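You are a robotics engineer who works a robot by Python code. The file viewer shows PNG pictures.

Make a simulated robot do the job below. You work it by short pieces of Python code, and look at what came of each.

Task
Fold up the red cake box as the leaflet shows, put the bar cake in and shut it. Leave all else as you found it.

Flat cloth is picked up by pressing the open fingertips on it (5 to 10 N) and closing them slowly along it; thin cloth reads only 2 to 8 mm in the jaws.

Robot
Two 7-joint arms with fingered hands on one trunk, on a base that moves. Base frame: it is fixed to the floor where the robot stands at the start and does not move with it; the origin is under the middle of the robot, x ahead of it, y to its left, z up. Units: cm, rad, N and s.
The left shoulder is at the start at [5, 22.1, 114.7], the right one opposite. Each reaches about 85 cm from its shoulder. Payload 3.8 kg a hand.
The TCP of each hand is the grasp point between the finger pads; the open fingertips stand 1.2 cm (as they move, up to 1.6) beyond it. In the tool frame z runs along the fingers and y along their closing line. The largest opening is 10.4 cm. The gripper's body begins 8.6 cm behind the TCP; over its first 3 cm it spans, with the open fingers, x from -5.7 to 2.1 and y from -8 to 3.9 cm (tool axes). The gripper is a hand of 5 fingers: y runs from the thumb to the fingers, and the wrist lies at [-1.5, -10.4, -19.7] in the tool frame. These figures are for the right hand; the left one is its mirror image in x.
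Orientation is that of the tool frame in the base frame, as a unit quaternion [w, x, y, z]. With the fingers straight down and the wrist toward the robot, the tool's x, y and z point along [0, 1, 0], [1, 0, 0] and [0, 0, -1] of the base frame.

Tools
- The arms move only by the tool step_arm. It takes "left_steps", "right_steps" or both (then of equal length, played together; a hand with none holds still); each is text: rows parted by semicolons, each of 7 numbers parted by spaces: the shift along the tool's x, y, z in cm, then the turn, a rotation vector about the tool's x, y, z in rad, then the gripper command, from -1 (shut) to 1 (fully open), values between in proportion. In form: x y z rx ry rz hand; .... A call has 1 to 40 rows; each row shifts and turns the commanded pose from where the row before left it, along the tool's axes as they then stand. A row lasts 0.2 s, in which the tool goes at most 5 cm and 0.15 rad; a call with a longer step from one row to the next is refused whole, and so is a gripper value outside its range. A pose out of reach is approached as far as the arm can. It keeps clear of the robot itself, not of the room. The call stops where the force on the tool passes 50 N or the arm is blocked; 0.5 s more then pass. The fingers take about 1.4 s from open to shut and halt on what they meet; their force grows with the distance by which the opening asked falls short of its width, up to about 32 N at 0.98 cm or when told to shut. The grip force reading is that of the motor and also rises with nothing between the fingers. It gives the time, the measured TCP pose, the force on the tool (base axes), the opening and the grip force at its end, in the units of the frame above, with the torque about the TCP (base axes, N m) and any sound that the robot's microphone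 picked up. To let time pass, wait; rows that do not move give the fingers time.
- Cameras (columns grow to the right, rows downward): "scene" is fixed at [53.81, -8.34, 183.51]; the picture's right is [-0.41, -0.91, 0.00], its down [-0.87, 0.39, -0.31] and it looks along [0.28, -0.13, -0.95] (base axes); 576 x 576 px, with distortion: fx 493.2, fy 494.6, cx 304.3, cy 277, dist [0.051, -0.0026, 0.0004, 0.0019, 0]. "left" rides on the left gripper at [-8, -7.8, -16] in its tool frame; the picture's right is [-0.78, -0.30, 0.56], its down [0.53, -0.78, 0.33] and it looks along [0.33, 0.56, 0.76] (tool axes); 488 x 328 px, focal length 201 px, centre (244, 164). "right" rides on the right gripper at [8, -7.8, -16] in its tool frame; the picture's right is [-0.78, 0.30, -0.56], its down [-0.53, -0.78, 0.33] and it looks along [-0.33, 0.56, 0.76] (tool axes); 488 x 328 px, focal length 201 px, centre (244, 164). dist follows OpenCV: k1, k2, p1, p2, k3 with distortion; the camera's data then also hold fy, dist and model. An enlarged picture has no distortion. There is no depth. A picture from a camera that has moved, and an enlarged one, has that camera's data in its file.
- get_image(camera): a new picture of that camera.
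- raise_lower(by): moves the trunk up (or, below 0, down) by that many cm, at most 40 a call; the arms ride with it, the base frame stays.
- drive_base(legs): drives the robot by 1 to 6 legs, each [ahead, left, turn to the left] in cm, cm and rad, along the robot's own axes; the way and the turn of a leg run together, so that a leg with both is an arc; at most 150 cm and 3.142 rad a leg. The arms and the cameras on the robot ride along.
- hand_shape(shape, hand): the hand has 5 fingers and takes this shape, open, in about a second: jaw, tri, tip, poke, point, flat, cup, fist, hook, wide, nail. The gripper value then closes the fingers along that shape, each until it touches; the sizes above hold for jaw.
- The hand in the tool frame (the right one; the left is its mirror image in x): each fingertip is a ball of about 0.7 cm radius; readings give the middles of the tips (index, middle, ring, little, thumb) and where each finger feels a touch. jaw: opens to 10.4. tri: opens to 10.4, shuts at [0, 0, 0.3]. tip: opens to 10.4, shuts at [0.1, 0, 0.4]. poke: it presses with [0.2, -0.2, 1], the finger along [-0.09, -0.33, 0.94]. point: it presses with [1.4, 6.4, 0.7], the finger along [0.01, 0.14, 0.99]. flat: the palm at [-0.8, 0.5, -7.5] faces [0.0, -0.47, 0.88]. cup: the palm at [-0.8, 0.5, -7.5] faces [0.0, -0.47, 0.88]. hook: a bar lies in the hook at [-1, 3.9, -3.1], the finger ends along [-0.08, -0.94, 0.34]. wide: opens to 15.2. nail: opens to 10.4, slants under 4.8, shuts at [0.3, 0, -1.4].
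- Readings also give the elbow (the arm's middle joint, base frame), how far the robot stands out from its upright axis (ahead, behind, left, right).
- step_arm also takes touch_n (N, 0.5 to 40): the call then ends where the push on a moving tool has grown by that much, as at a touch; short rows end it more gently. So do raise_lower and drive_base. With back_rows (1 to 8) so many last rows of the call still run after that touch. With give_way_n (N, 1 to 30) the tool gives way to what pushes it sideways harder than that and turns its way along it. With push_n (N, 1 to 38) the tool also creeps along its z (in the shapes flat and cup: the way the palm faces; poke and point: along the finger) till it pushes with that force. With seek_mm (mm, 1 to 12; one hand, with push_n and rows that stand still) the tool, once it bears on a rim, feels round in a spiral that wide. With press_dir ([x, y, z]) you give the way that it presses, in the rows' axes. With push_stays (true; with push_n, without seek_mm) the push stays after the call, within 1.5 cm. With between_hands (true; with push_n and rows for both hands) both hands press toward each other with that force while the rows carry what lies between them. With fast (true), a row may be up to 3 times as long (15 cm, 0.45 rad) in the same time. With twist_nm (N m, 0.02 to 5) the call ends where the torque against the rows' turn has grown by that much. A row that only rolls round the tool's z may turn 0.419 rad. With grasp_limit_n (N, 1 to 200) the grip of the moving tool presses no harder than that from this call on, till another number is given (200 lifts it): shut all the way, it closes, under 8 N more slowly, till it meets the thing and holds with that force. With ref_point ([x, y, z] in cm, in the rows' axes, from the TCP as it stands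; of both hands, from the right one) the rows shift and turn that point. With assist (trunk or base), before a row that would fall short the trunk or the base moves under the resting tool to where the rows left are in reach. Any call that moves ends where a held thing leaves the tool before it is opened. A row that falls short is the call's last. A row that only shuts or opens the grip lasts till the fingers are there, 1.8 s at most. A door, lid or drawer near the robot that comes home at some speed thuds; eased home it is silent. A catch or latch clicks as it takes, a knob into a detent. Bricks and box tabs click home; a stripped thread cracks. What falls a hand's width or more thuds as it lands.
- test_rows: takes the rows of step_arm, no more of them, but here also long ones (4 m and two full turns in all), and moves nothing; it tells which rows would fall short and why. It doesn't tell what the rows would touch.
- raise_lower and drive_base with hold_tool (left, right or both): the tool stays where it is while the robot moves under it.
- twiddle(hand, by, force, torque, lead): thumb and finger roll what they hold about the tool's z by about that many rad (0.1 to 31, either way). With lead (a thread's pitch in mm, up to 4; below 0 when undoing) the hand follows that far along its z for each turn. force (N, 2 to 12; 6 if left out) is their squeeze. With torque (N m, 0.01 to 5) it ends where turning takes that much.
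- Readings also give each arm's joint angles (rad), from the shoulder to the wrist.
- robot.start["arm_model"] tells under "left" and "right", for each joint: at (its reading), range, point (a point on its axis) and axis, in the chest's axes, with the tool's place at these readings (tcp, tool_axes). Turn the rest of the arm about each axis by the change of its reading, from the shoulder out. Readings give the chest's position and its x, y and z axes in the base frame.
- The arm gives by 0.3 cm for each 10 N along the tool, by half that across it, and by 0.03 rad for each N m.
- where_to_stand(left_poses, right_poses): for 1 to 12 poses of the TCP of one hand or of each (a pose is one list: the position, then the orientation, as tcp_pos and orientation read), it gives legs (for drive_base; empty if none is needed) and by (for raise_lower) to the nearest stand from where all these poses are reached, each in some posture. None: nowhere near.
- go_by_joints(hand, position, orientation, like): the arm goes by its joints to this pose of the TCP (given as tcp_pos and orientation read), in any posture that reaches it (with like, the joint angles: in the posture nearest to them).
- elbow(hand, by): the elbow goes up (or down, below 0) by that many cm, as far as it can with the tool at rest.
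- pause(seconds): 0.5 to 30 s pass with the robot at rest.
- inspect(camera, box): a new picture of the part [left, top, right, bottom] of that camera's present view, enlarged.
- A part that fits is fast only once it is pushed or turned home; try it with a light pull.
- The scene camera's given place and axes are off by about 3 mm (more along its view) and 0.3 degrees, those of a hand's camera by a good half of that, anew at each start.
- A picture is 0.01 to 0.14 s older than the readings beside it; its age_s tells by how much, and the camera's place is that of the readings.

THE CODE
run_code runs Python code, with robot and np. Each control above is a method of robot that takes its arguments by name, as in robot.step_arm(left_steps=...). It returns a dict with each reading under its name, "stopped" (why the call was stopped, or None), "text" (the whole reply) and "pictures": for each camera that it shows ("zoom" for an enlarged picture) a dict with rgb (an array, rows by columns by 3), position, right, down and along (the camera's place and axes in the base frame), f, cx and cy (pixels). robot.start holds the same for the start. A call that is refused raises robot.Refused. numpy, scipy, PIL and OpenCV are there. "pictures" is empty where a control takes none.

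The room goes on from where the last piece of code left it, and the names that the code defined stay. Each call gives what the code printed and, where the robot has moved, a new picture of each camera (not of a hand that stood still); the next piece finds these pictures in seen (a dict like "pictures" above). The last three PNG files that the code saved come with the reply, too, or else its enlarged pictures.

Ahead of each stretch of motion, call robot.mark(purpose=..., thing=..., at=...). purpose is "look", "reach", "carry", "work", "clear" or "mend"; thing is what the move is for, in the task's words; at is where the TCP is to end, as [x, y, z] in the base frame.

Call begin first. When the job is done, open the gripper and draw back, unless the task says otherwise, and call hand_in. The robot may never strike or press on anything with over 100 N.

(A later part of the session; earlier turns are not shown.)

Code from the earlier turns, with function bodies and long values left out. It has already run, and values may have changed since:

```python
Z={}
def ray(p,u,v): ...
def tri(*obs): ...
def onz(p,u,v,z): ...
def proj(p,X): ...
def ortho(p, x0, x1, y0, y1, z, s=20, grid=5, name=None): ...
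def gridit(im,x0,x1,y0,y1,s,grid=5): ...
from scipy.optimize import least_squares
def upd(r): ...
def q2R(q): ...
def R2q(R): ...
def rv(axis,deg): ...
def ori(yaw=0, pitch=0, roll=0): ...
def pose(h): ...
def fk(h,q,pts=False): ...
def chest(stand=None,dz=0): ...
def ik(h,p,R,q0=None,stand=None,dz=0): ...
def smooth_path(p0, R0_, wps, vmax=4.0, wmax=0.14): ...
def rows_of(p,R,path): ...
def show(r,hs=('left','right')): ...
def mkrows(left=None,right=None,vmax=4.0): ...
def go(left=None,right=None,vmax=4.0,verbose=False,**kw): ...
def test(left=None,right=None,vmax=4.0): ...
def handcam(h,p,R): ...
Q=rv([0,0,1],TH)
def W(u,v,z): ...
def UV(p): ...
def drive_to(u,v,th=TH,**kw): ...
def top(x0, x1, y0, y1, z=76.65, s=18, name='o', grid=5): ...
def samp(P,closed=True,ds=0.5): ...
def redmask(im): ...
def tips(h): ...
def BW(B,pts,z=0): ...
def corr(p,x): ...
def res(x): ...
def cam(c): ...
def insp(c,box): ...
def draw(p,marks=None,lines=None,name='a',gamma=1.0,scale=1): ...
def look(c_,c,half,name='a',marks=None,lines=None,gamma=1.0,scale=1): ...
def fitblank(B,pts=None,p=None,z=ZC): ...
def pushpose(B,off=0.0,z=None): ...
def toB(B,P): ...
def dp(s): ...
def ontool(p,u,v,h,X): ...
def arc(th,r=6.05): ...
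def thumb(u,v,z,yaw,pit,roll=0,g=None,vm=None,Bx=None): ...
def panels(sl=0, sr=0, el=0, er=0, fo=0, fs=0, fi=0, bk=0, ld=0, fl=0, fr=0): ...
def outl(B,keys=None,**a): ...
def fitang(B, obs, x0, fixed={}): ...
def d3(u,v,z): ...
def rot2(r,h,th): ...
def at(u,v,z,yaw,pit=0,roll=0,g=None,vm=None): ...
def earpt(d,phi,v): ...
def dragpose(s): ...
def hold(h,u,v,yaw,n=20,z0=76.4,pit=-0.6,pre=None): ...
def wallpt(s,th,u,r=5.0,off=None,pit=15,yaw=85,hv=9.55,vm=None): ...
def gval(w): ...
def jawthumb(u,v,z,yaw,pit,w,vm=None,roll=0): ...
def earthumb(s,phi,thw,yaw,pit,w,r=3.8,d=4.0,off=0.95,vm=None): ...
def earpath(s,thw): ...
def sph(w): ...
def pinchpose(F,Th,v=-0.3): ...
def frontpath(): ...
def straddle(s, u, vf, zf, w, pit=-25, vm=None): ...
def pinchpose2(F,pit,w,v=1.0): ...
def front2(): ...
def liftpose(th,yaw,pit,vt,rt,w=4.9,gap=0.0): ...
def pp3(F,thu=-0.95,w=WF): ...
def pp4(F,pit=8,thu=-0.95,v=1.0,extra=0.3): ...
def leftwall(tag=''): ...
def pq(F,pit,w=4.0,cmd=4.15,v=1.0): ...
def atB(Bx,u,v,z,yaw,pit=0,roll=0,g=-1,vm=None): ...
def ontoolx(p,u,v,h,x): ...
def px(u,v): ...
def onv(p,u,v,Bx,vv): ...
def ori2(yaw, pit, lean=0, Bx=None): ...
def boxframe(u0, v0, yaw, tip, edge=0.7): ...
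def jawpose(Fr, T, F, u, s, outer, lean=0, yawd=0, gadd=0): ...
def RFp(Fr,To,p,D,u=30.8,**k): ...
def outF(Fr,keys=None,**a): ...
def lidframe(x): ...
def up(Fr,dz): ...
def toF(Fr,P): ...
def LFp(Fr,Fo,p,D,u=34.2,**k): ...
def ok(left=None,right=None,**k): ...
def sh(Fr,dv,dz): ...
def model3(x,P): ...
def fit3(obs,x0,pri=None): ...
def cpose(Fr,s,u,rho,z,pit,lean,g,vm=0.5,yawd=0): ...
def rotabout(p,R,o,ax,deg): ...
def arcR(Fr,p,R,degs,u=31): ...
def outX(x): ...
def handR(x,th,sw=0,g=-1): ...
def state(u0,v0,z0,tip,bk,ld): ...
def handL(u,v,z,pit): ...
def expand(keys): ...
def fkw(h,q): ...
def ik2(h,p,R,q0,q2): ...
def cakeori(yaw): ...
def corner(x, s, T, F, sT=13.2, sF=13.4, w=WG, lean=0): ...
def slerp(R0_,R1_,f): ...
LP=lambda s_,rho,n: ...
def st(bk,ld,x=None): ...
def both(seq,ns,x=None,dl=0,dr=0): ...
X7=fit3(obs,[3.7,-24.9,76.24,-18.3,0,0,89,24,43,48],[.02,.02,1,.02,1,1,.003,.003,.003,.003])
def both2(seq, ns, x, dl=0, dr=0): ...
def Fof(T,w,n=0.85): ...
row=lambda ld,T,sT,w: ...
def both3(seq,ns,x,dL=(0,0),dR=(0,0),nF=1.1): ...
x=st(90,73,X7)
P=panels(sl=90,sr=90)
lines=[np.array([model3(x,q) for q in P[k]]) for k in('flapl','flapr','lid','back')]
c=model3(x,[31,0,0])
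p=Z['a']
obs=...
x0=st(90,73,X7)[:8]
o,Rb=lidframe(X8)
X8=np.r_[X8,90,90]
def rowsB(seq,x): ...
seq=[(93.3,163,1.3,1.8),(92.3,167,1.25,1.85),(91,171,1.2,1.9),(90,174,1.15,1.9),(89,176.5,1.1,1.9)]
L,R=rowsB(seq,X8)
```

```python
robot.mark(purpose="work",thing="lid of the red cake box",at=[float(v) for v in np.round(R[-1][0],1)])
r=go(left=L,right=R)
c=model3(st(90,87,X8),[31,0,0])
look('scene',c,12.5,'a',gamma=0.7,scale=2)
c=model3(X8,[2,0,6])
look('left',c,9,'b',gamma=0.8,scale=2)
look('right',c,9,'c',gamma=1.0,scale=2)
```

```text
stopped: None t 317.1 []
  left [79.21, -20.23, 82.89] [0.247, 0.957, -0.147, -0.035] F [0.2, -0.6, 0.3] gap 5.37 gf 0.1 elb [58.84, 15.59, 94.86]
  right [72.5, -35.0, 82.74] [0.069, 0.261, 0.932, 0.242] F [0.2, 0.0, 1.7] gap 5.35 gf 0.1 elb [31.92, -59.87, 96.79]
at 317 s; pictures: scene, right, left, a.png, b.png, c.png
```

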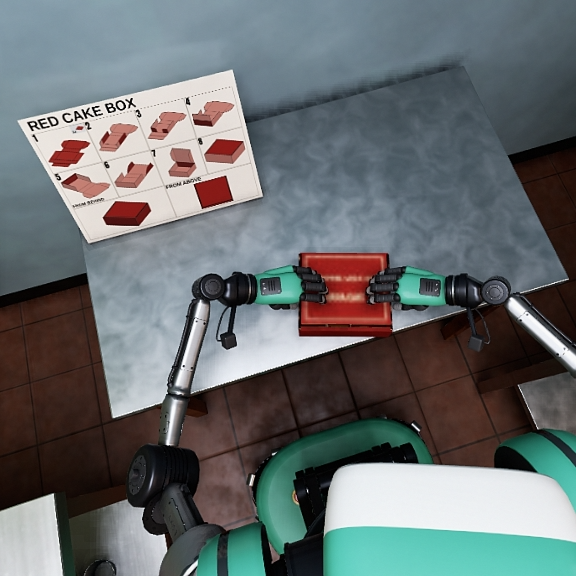

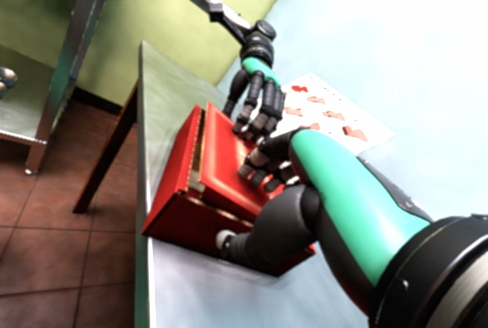

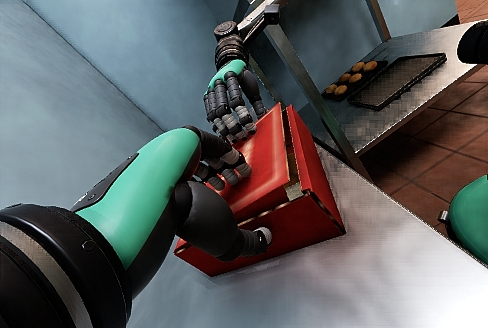

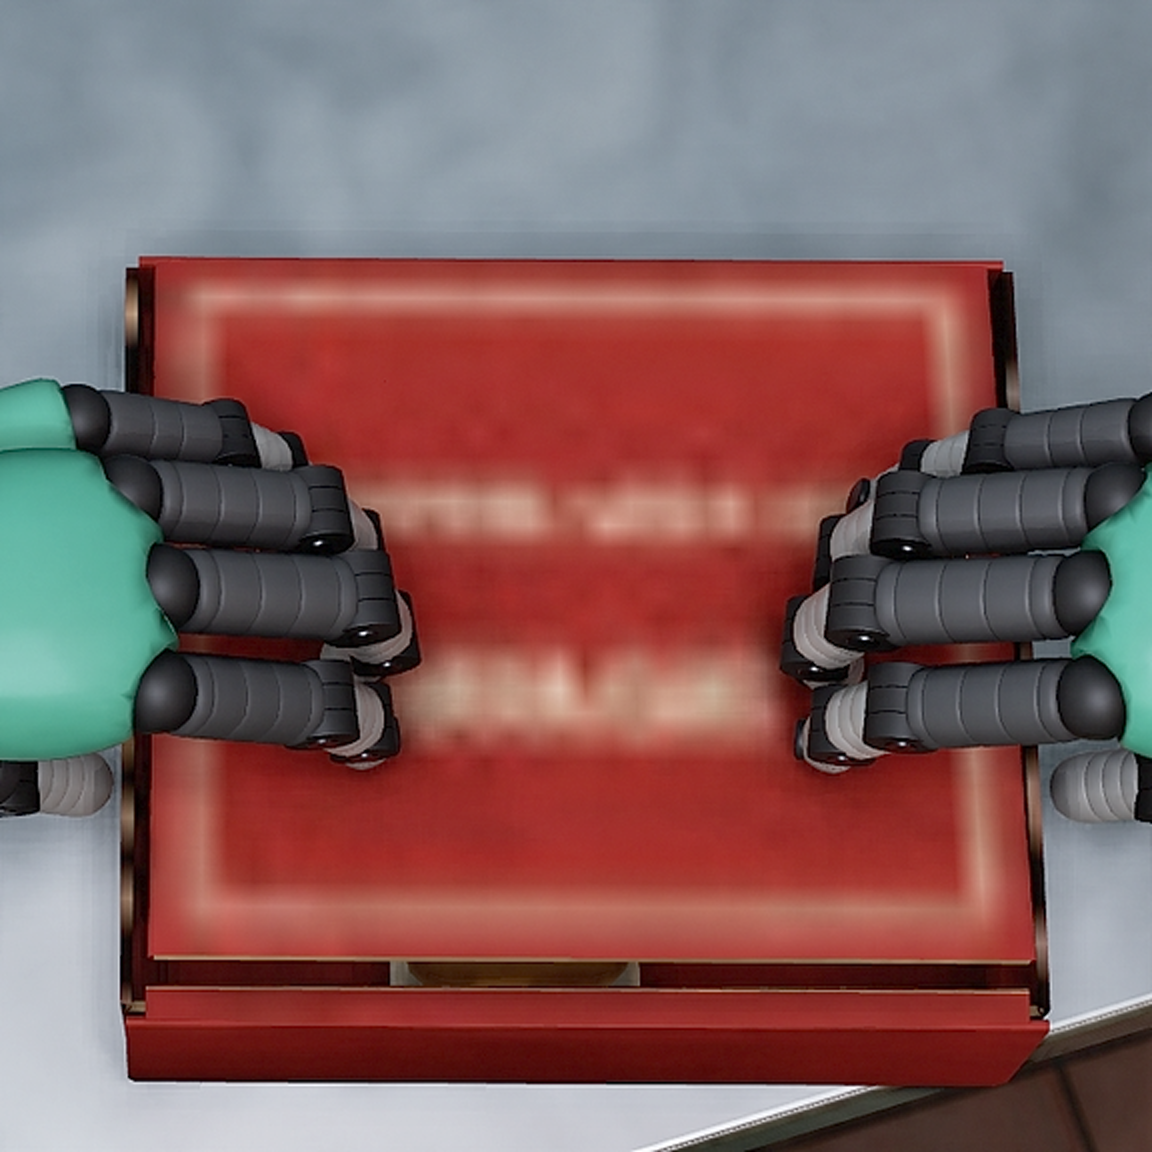

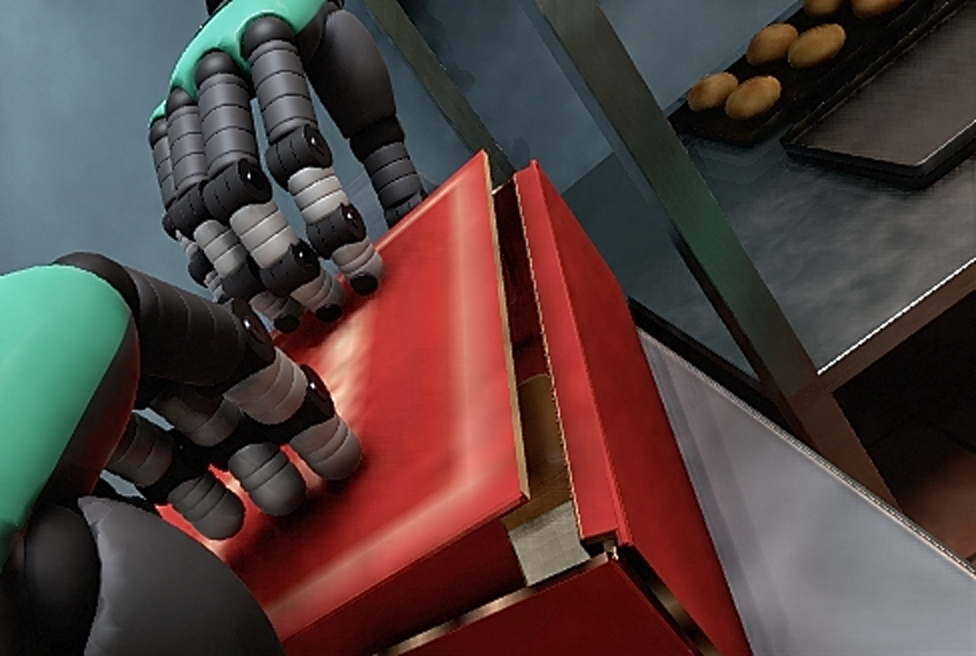

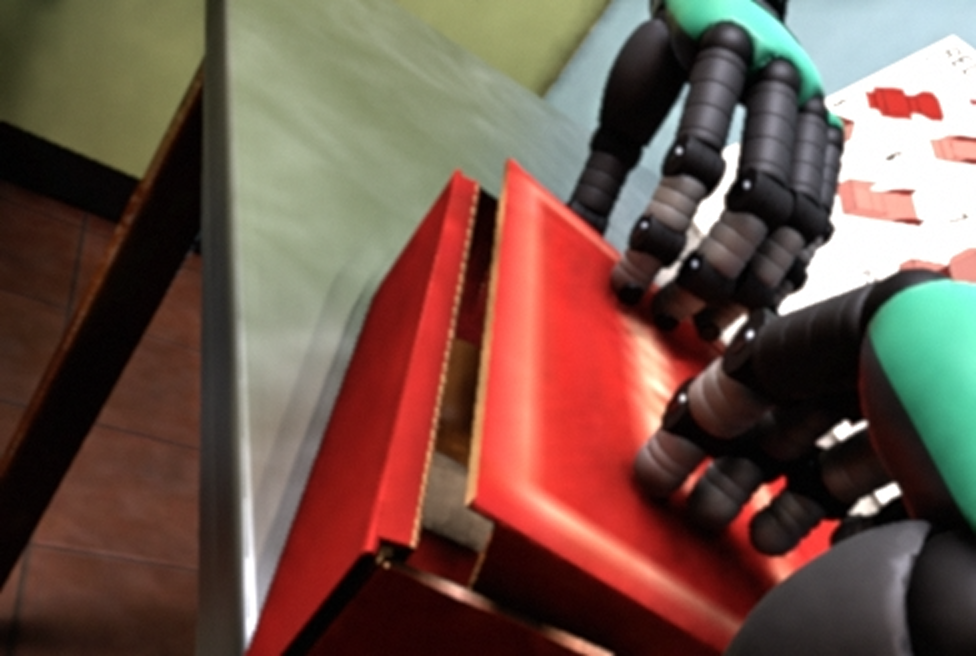

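```python
def tri(obs):
    s=least_squares(lambda X:np.concatenate([(proj(p,X)[0]-px(*uv))/p['f']*((X-p['position'])@p['along']) for p,uv in obs]),model3(X8,[1,0,6]))
    return s.x,np.abs(s.fun).max()
Rb0=Q@rv([0,0,1],X8[3]);o0=W(*X8[:3])
inB=lambda X:np.round(Rb0.T@(X-o0),2)
a,b,c_=Z['a'],Z['b'],Z['c']
for n,ob in dict(lidL=[(a,(149,956)),(b,(521,496)),(c_,(511,159))],lidR=[(a,(1035,960)),(b,(483,150)),(c_,(476,501))],
   stripL=[(a,(146,988)),(b,(584,538)),(c_,(477,180))],stripR=[(a,(1029,992)),(b,(515,174)),(c_,(412,544))]).items():
    X,e=tri(ob);print(n,inB(X),round(e,2))
    X,e=tri(ob[1:]);print('   hands only',inB(X),round(e,2))
for h in('left','right'): print(h,[inB(t) for t in tips(h)])
```

```text
lidL [0.98 9.22 7.49] 0.22
   hands only [1.06 9.1  7.49] 0.16
lidR [ 0.95 -9.34  7.55] 0.24
   hands only [ 1.01 -9.47  7.58] 0.18
stripL [0.53 9.32 6.11] 0.17
   hands only [0.58 9.27 6.12] 0.13
stripR [ 0.56 -9.42  6.13] 0.21
   hands only [ 0.61 -9.51  6.16] 0.17
left [array([5.73, 4.98, 7.98]), array([7.45, 5.18, 7.95]), array([9.08, 5.44, 8.37]), array([10.54,  6.13,  9.47]), array([ 5.61, 11.1 ,  4.67])]
right [array([ 5.62, -5.02,  7.91]), array([ 7.38, -5.08,  7.79]), array([ 9.02, -5.41,  8.14]), array([10.48, -6.  ,  9.31]), array([  5.6 , -10.87,   4.48])]
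at 317 s; pictures: none, as the robot has not moved
```

```python
pl,Rl=pose('left');pr,Rr=pose('right')
g=gval(5.4)
L=[(pl+[0,0,-d],Rl,g,5) for d in(0.45,0.85,1.12,1.12)]
R=[(pr+[0,0,-d],Rr,g,5) for d in(0.38,0.75,1.02,1.02)]
robot.mark(purpose="work",thing="lid of the red cake box",at=[float(v) for v in np.round(R[-1][0],1)])
r=go(left=L,right=R)
c=model3(st(90,90,X8),[31,0,0])
look('scene',c,12.5,'a',gamma=0.7,scale=2)
c=model3(X8,[2,0,6])
look('left',c,9,'b',gamma=0.8,scale=2)
look('right',c,9,'c',gamma=1.0,scale=2)
for h in('left','right'): print(h,[inB(t) for t in tips(h)])
```

```text
stopped: None t 318.4 []
  left [79.28, -20.23, 81.91] [0.247, 0.957, -0.147, -0.036] F [-0.3, -0.3, 0.9] gap 5.42 gf 0.1 elb [58.73, 15.02, 94.56]
  right [72.46, -35.11, 81.82] [0.068, 0.26, 0.932, 0.242] F [1.3, -1.3, 0.7] gap 5.4 gf 0.0 elb [32.3, -59.53, 96.93]
left [array([5.79, 5.01, 7.  ]), array([7.51, 5.21, 6.97]), array([9.14, 5.47, 7.38]), array([10.6 ,  6.16,  8.48]), array([ 5.67, 11.13,  3.68])]
right [array([ 5.66, -4.92,  6.93]), array([ 7.39, -5.19,  6.87]), array([ 9.03, -5.52,  7.21]), array([10.49, -6.1 ,  8.38]), array([  5.61, -10.99,   3.56])]
at 318 s; pictures: scene, right, left, a.png, b.png, c.png
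```

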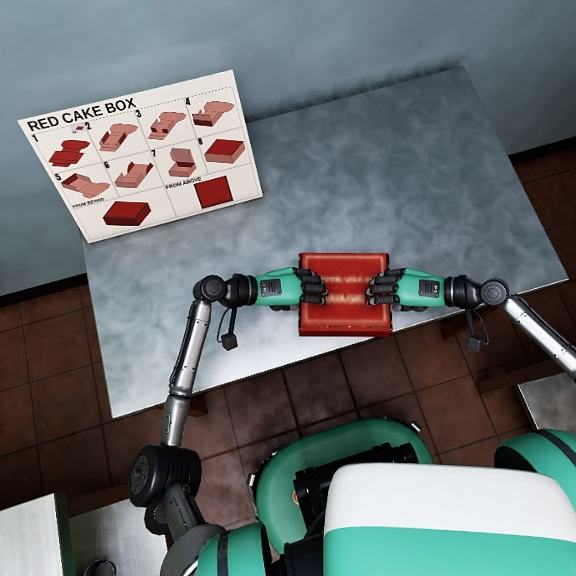

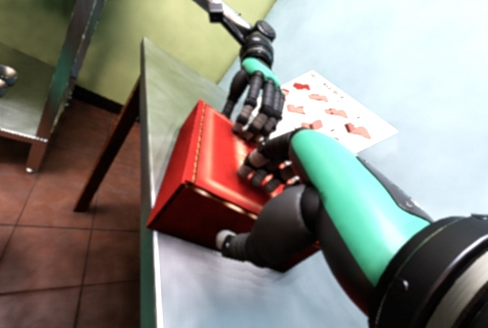

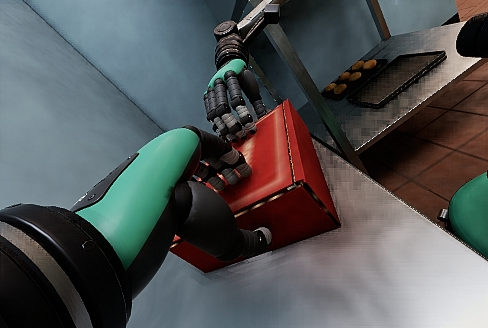

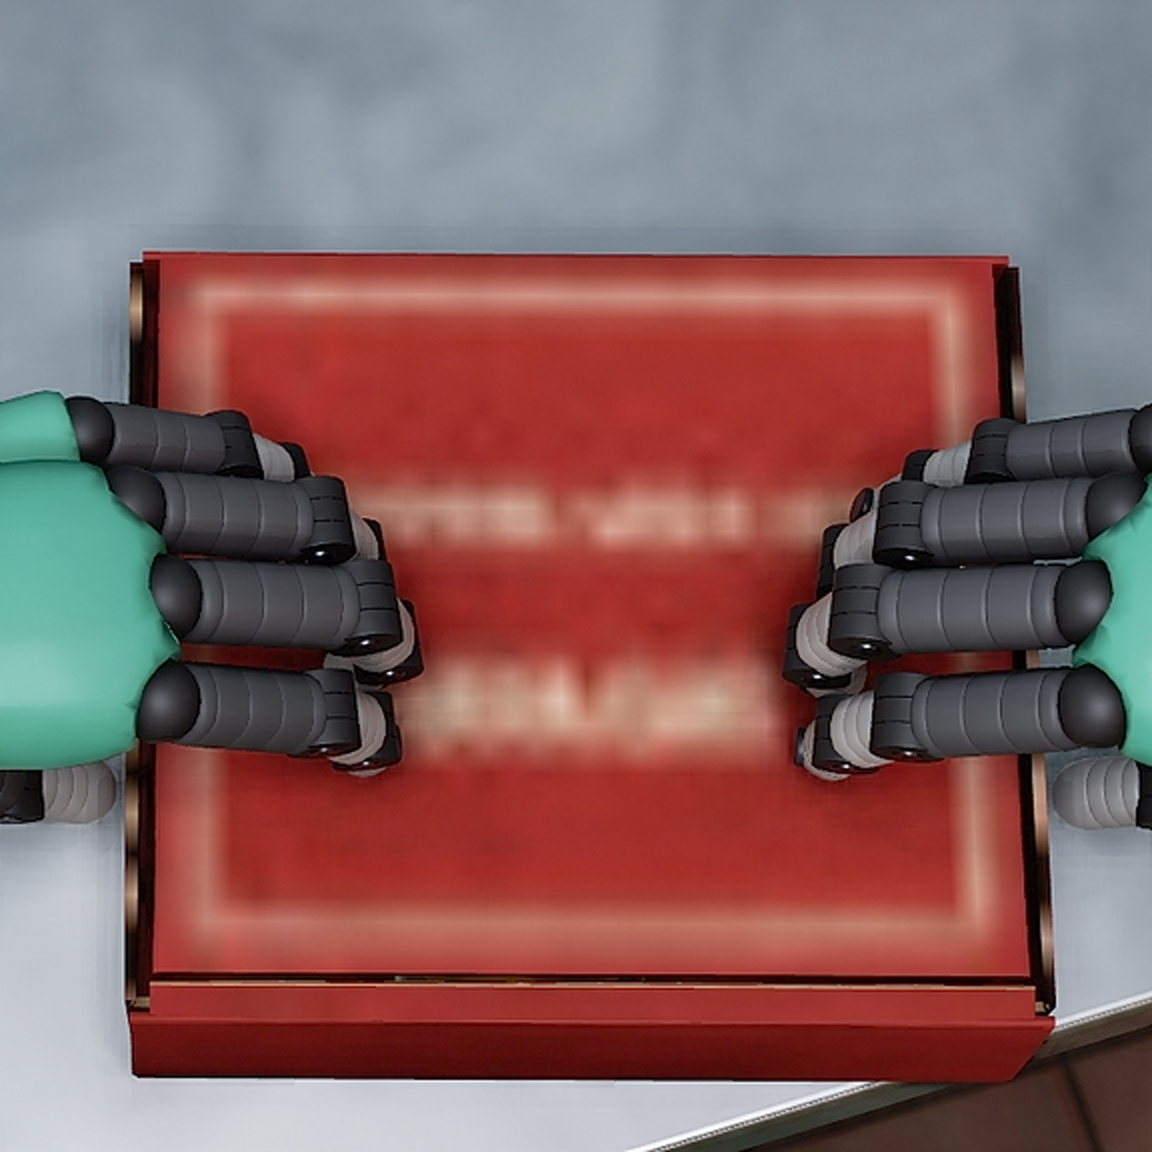

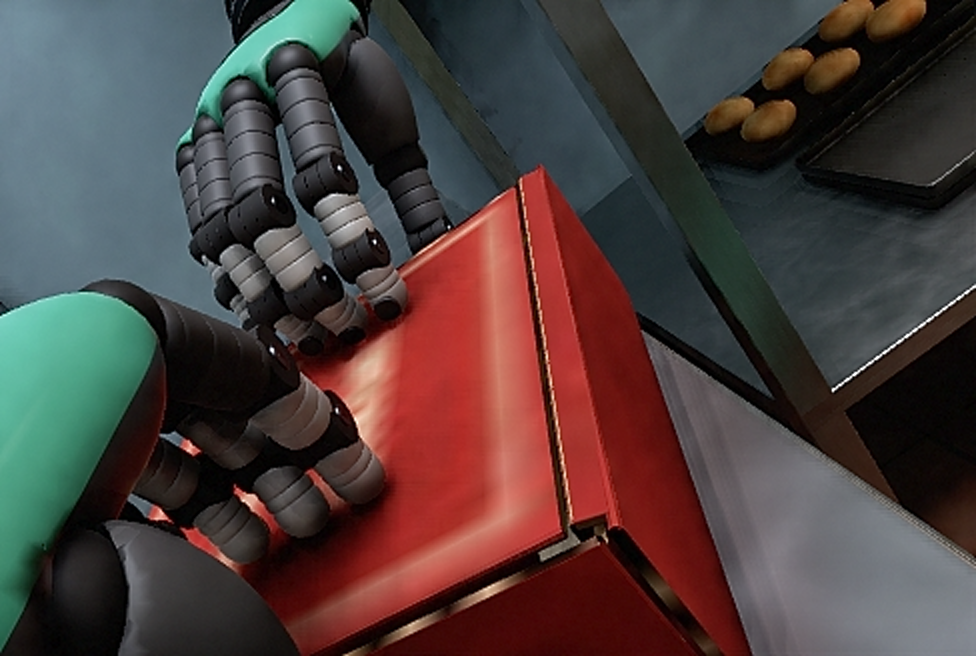

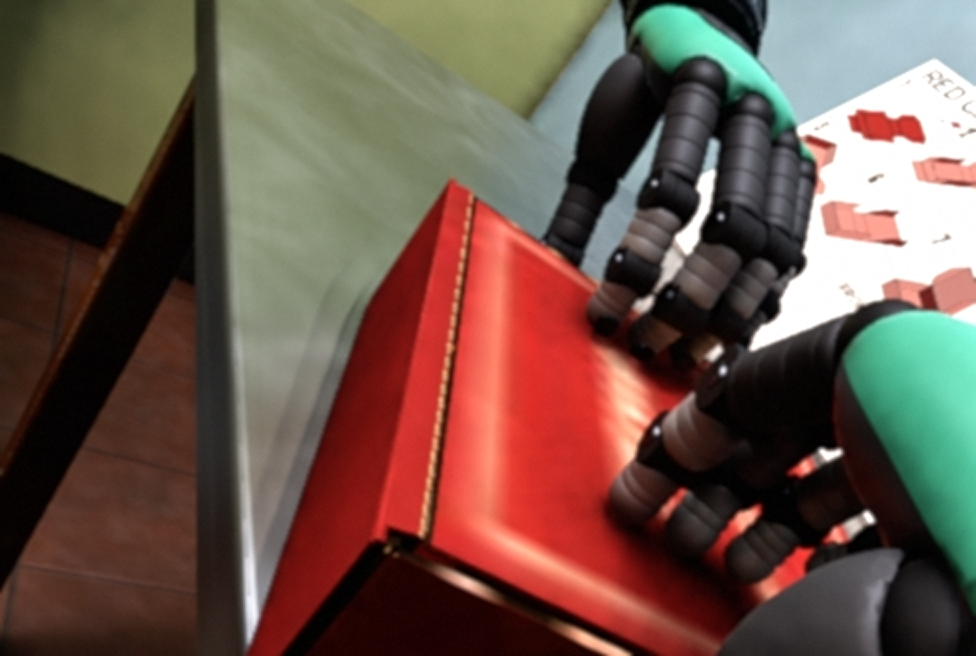

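```python
pl,Rl=pose('left');pr,Rr=pose('right')
L=[(pl+[0,0,d],Rl,g,5) for d in(0.5,1.1,1.5)]
R=[(pr+[0,0,d],Rr,g,5) for d in(0.55,1.2,1.6)]
robot.mark(purpose="clear",thing="lid of the red cake box",at=[float(v) for v in np.round(R[-1][0],1)])
r=go(left=L,right=R)
c=model3(st(90,90,X8),[31,0,0])
look('scene',c,12.5,'a',gamma=0.7,scale=2)
c=model3(X8,[2,0,6])
look('left',c,9,'b',gamma=0.8,scale=2)
look('right',c,9,'c',gamma=1.0,scale=2)
for h in('left','right'): print(h,[inB(t) for t in tips(h)])
```

```text
stopped: None t 319.3 []
  left [79.35, -20.26, 83.13] [0.247, 0.957, -0.148, -0.036] F [-0.1, 0.1, 0.1] gap 5.37 gf 0.0 elb [58.69, 15.41, 94.62]
  right [72.44, -35.25, 83.39] [0.067, 0.261, 0.932, 0.241] F [0.1, 0.8, -0.4] gap 5.4 gf 0.0 elb [32.14, -60.14, 97.15]
left [array([5.86, 5.01, 8.22]), array([7.58, 5.2 , 8.19]), array([9.21, 5.46, 8.61]), array([10.68,  6.15,  9.7 ]), array([ 5.75, 11.13,  4.91])]
right [array([ 5.7 , -5.05,  8.49]), array([ 7.43, -5.33,  8.43]), array([ 9.08, -5.65,  8.77]), array([10.54, -6.24,  9.94]), array([  5.65, -11.13,   5.13])]
at 319 s; pictures: scene, right, left, a.png, b.png, c.png
```

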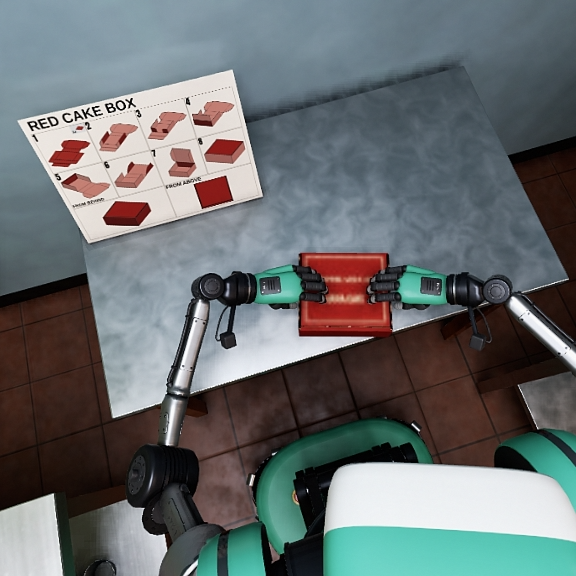

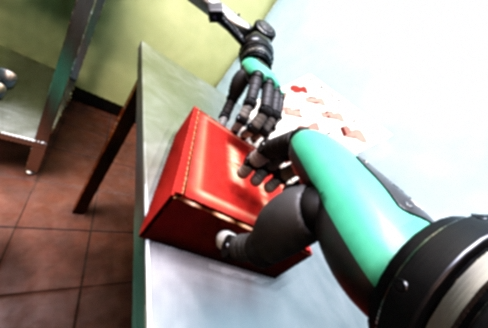

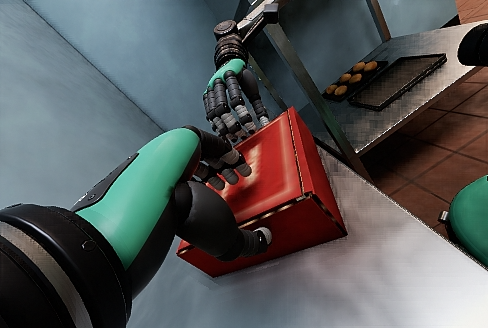

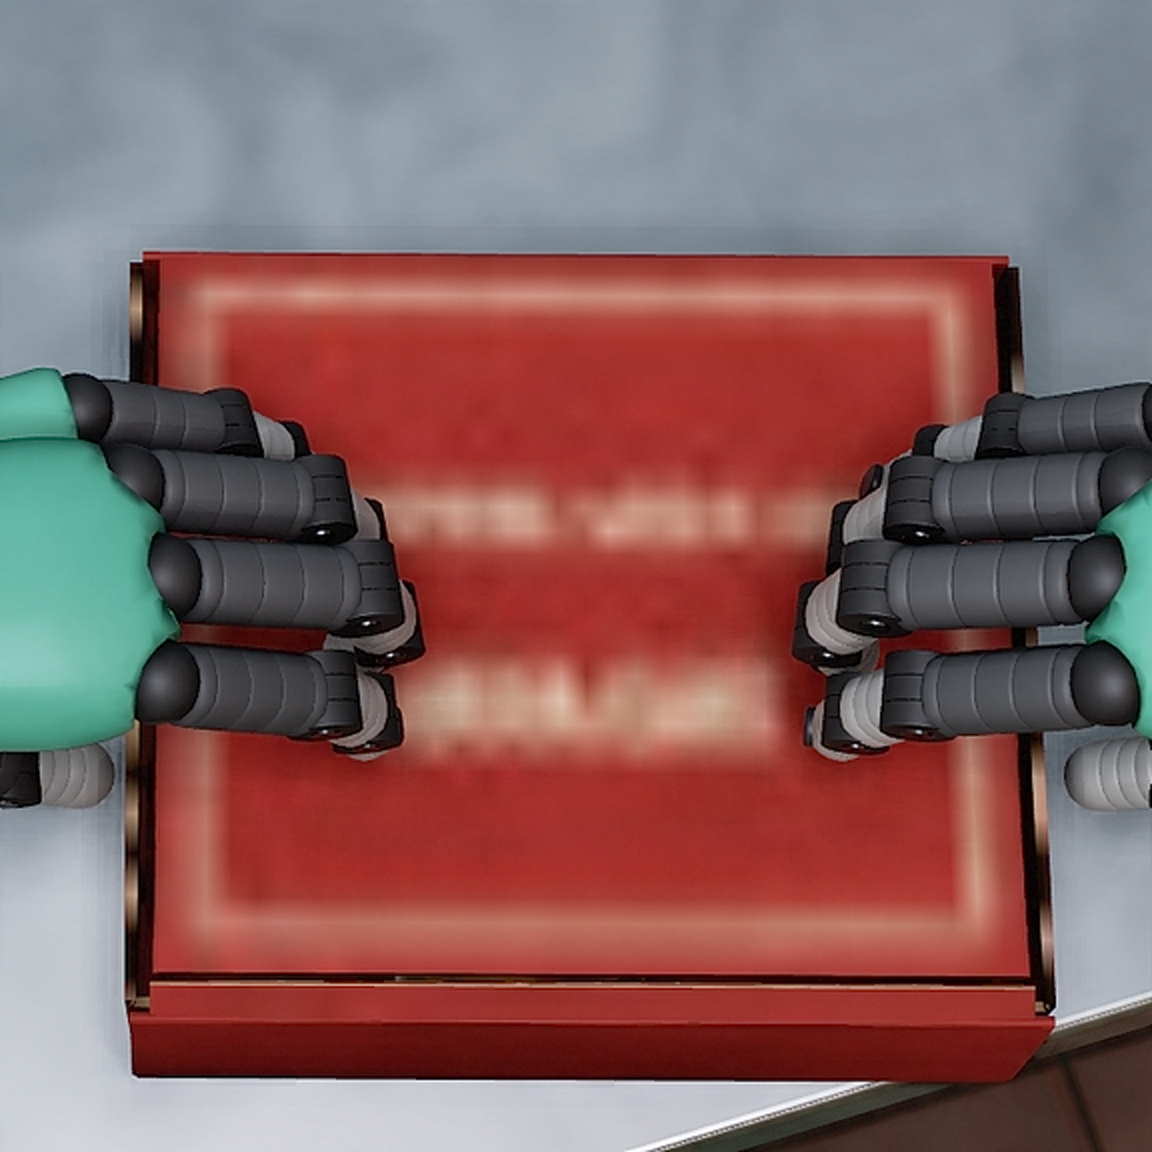

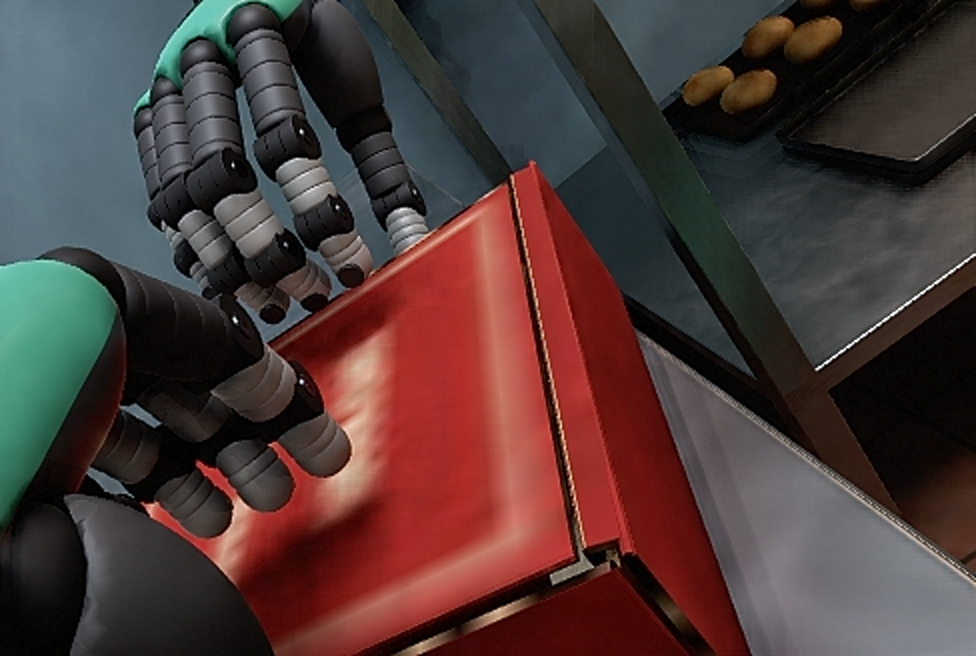

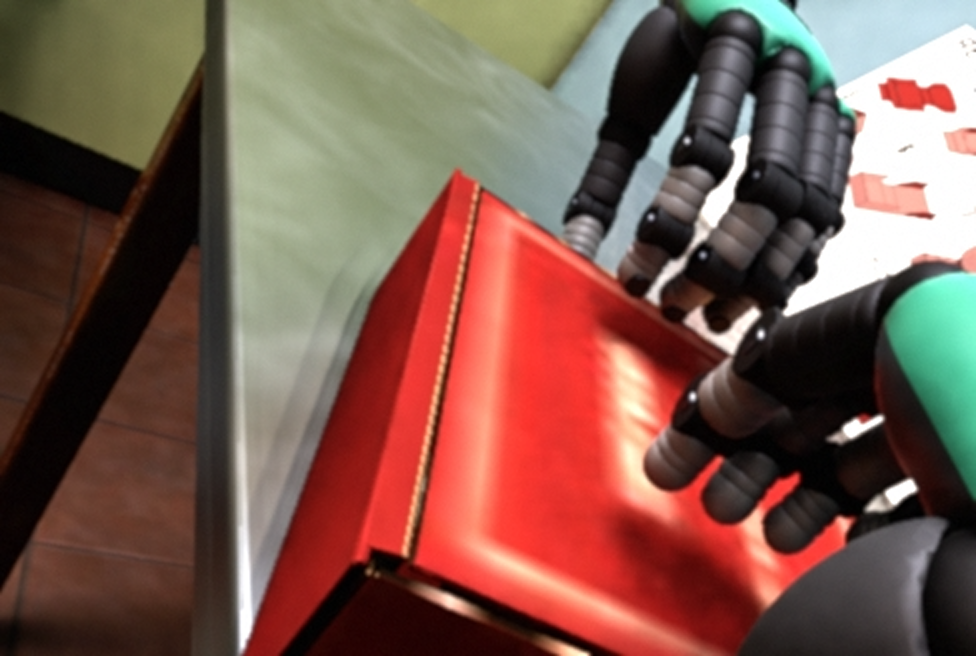

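```python
pl,Rl=pose('left');pr,Rr=pose('right')
fromB=lambda b:o0+Rb0@np.array(b,float)
tT=np.array([0,-3.5,0.35])
def thumb_at(b,yaw,R0=Rr,gg=g):
    R_=rv([0,0,1],yaw)@R0;return (fromB(b)-R_@tT,R_,gg)
R=[thumb_at((1.5,-11.6,5.1),-14),thumb_at((-1.7,-10.9,5.0),-30),thumb_at((-2.4,-7.8,4.8),-45),thumb_at((-1.6,-4.8,4.7),-55),thumb_at((3.3,-4.5,4.7),-55)+(1.2,)]
L=[(pl+Rb0@[-0.5,1.5,4],rv([0,0,1],6)@Rl,0.4),(pl+Rb0@[-6,6,12],rv([0,0,1],28)@Rl,1),(pl+Rb0@[-12,9,17],rv([0,0,1],48)@Rl,1)]
print(test(L,R)['text'])
rows=mkrows(L,R);print(rows['right_steps'].count(';')+1)
for q in smooth_path(pr,Rr,R,4.0):
    print(inB(q[0]+q[1]@tT),inB(q[0]+q[1]@[0.6,3.4,0.4]),inB(q[0]+q[1]@[-2.8,3.4,0]))
```

```text
every row is in reach
left fingertips at the last pose, as now bent (base frame): [[73.1, -10.1, 101.6], [74.6, -9.3, 101.6], [76.0, -8.3, 102.0], [77.0, -7.1, 103.1], [70.5, -4.6, 98.4]]
right fingertips at the last pose, as now bent (base frame): [[77.6, -29.6, 84.2], [77.7, -31.3, 84.2], [77.7, -33.0, 84.5], [77.4, -34.5, 85.7], [71.6, -30.6, 80.9]]
every row is in reach
left fingertips at the last pose, as now bent (base frame): [[73.1, -10.1, 101.6], [74.6, -9.3, 101.6], [76.0, -8.3, 102.0], [77.0, -7.1, 103.1], [70.5, -4.6, 98.4]]
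right fingertips at the last pose, as now bent (base frame): [[77.6, -29.6, 84.2], [77.7, -31.3, 84.2], [77.7, -33.0, 84.5], [77.4, -34.5, 85.7], [71.6, -30.6, 80.9]]
13
[  3.55 -11.41   5.13] [ 4.43 -5.38  8.43] [ 7.68 -6.39  8.77]
[  1.5 -11.6   5.1] [ 3.11 -5.73  8.4 ] [ 6.22 -7.12  8.75]
[ -0.11 -11.27   5.05] [ 2.3  -5.68  8.35] [ 5.18 -7.5   8.7 ]
[ -1.7 -10.9   5. ] [ 1.47 -5.7   8.3 ] [ 4.07 -7.9   8.65]
[-2.07 -9.37  4.9 ] [ 1.75 -4.62  8.2 ] [ 4.04 -7.14  8.55]
[-2.4 -7.8  4.8] [ 2.   -3.59  8.1 ] [ 3.95 -6.39  8.45]
[-2.01 -6.31  4.75] [ 2.74 -2.5   8.05] [ 4.44 -5.46  8.4 ]
[-1.6 -4.8  4.7] [ 3.47 -1.42  8.  ] [ 4.9  -4.51  8.35]
[-0.62 -4.74  4.7 ] [ 4.45 -1.36  8.  ] [ 5.88 -4.45  8.35]
[ 0.36 -4.68  4.7 ] [ 5.43 -1.3   8.  ] [ 6.86 -4.39  8.35]
[ 1.34 -4.62  4.7 ] [ 6.41 -1.24  8.  ] [ 7.84 -4.33  8.35]
[ 2.32 -4.56  4.7 ] [ 7.39 -1.18  8.  ] [ 8.82 -4.27  8.35]
[ 3.3 -4.5  4.7] [ 8.37 -1.12  8.  ] [ 9.8  -4.21  8.35]
at 319 s; pictures: scene
```

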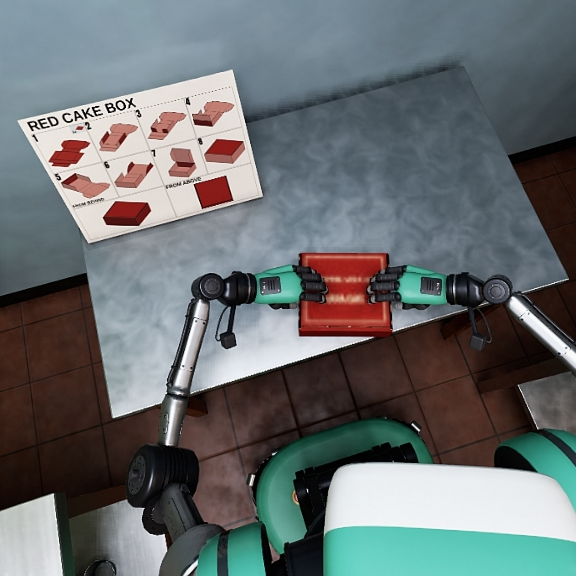

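```python
robot.mark(purpose="work",thing="red cake box, pushed in from the table edge",at=[float(v) for v in np.round(R[-1][0],1)])
r=go(left=L,right=R)
c=model3(st(90,90,X8),[28,0,0])
look('scene',c,20,'a',gamma=0.7,scale=2)
c=model3(X8,[8,0,5])
look('left',c,14,'b',gamma=0.8,scale=2)
look('right',c,12,'c',gamma=1.0,scale=2)
```

```text
stopped: None t 322.6 []
  left [72.1, -7.23, 100.32] [0.241, 0.934, 0.255, 0.065] F [-0.4, 0.2, -0.1] gap 10.15 gf 0.1 elb [43.88, 35.74, 109.13]
  right [74.53, -30.28, 82.73] [0.169, 0.66, 0.709, 0.183] F [-0.7, -0.8, 0.2] gap 5.46 gf 0.0 elb [24.93, -40.76, 86.96]
at 323 s; pictures: scene, right, left, a.png, b.png, c.png
```

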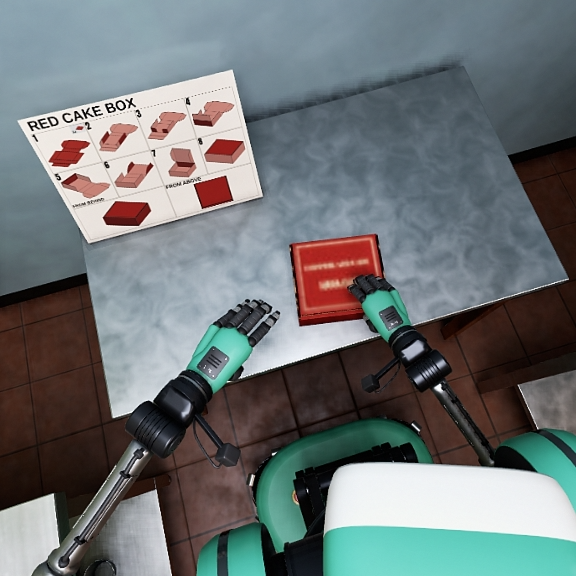

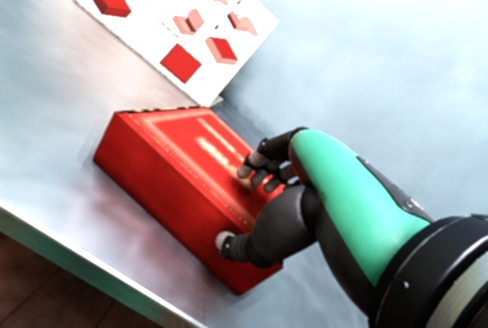

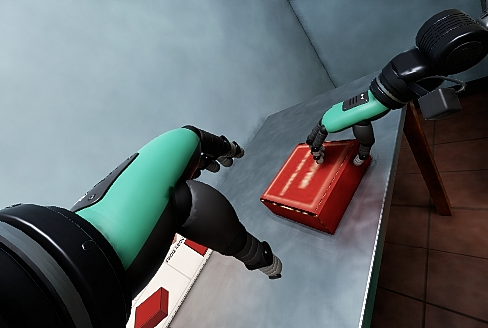

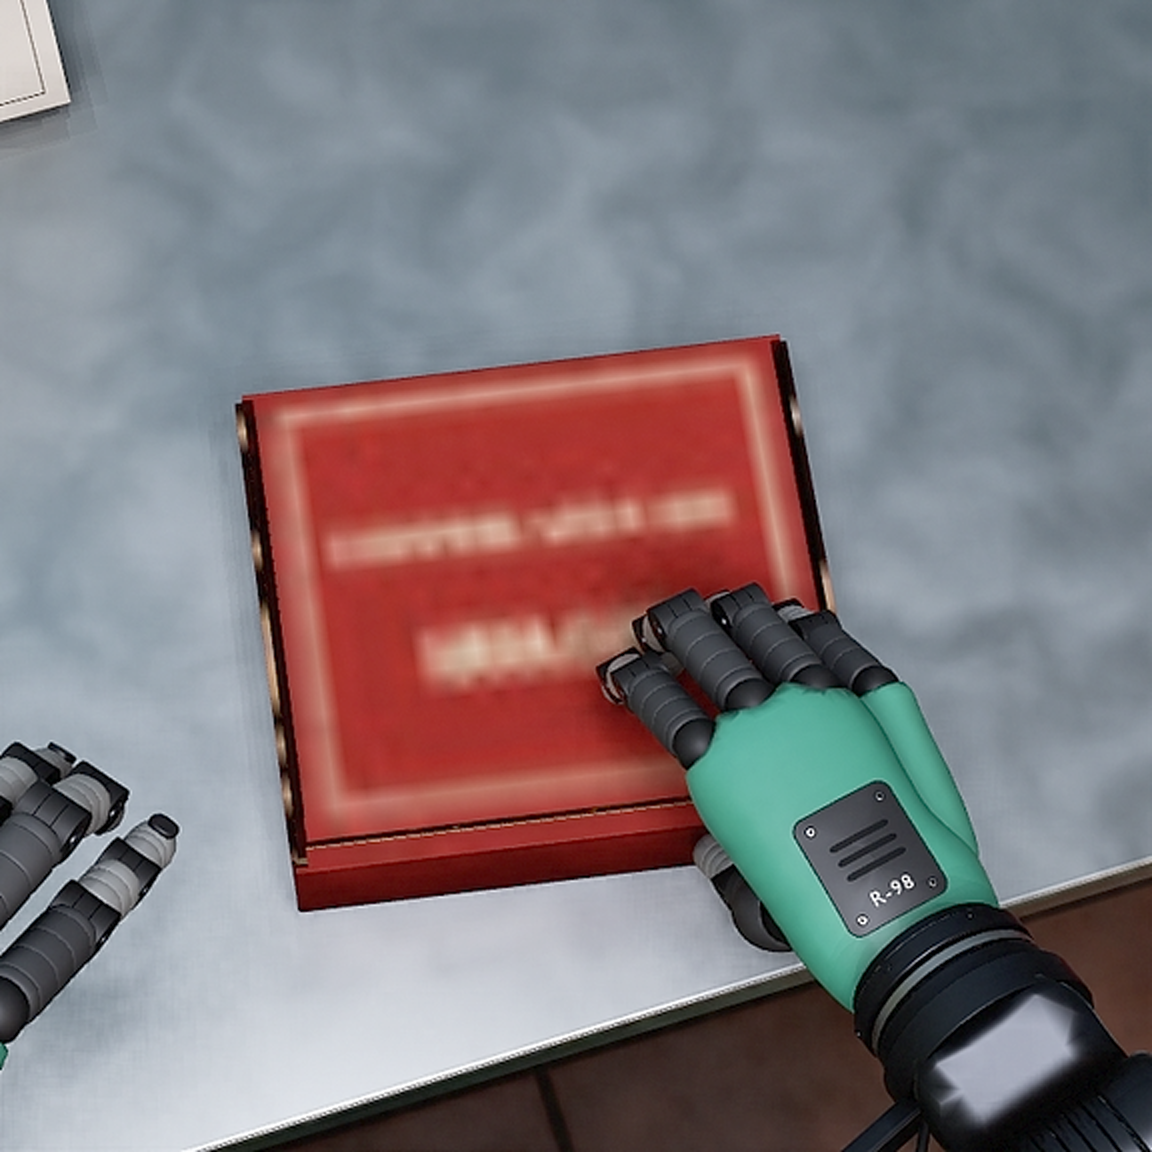

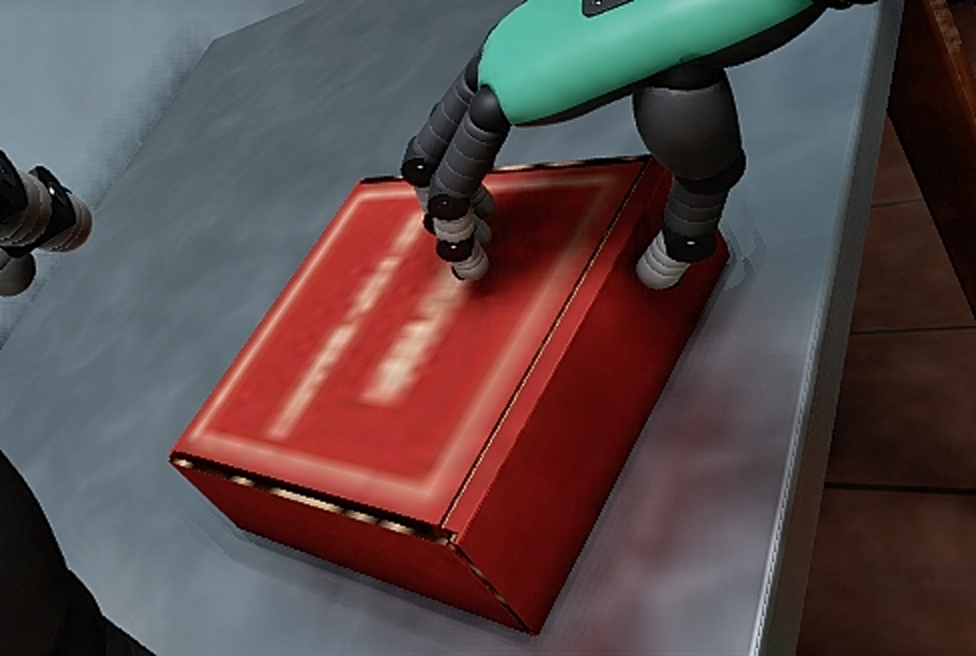

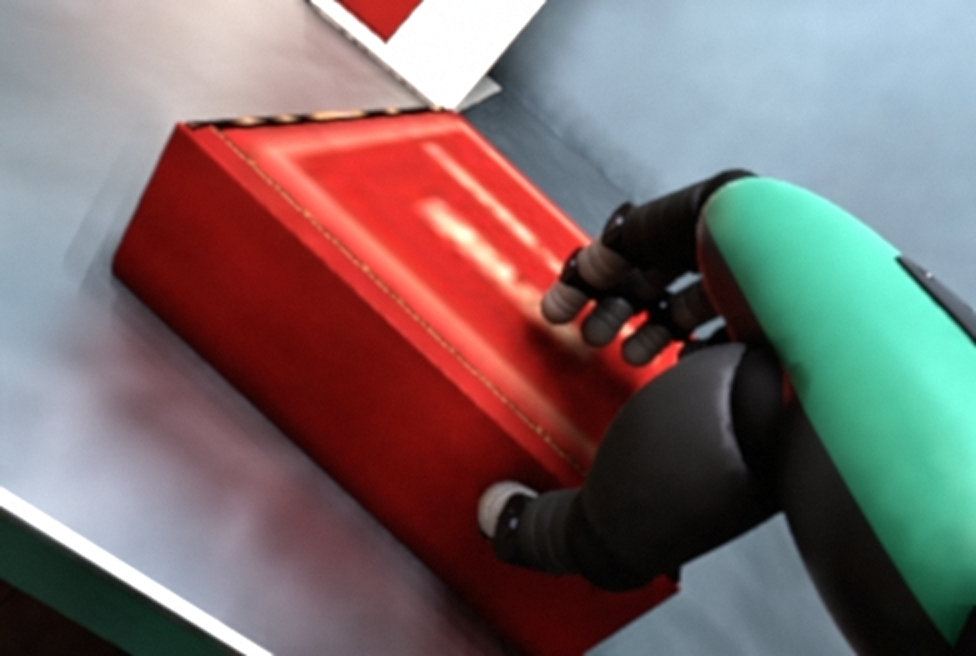

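```python
pr,Rr=pose('right')
R=[(pr+Rb0@[-1.8,0,1.0],Rr,g+0.2),(pr+Rb0@[-5,-2,8],Rr,0.8),(pr+Rb0@[-8,-6,17],rv([0,0,1],5)@Rr,1)]
t=test(None,R)['text'];print(t)
if 'every row is in reach' in t:
    robot.mark(purpose="clear",thing="red cake box",at=[float(v) for v in np.round(R[-1][0],1)])
    r=go(right=R)
c=fromB([12,1,5])
look('scene',c,14,'a',gamma=0.7,scale=2)
look('left',c,11,'b',gamma=0.8,scale=2)
look('right',c,12,'c',gamma=1.0,scale=2)
```

```text
right hand would fall short: row 2, 3, 4, 5, 6 (row 2: joint 4 at its end (1 is at the shoulder); short by 0.6 cm and 0.0 rad; the last pose is in reach with the trunk moved by 20.0 cm; with assist the robot looks for a place from which the rows are in reach)
right fingertips at the last pose, as now bent (base frame): [[67.7, -31.4, 101.1], [68.0, -33.1, 101.1], [68.0, -34.8, 101.5], [67.9, -36.4, 102.6], [61.7, -33.0, 97.8]]
right hand would fall short: row 2, 3, 4, 5, 6 (row 2: joint 4 at its end (1 is at the shoulder); short by 0.6 cm and 0.0 rad; the last pose is in reach with the trunk moved by 20.0 cm; with assist the robot looks for a place from which the rows are in reach)
right fingertips at the last pose, as now bent (base frame): [[67.7, -31.4, 101.1], [68.0, -33.1, 101.1], [68.0, -34.8, 101.5], [67.9, -36.4, 102.6], [61.7, -33.0, 97.8]]
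at 323 s; pictures: scene, a.png, b.png, c.png
```

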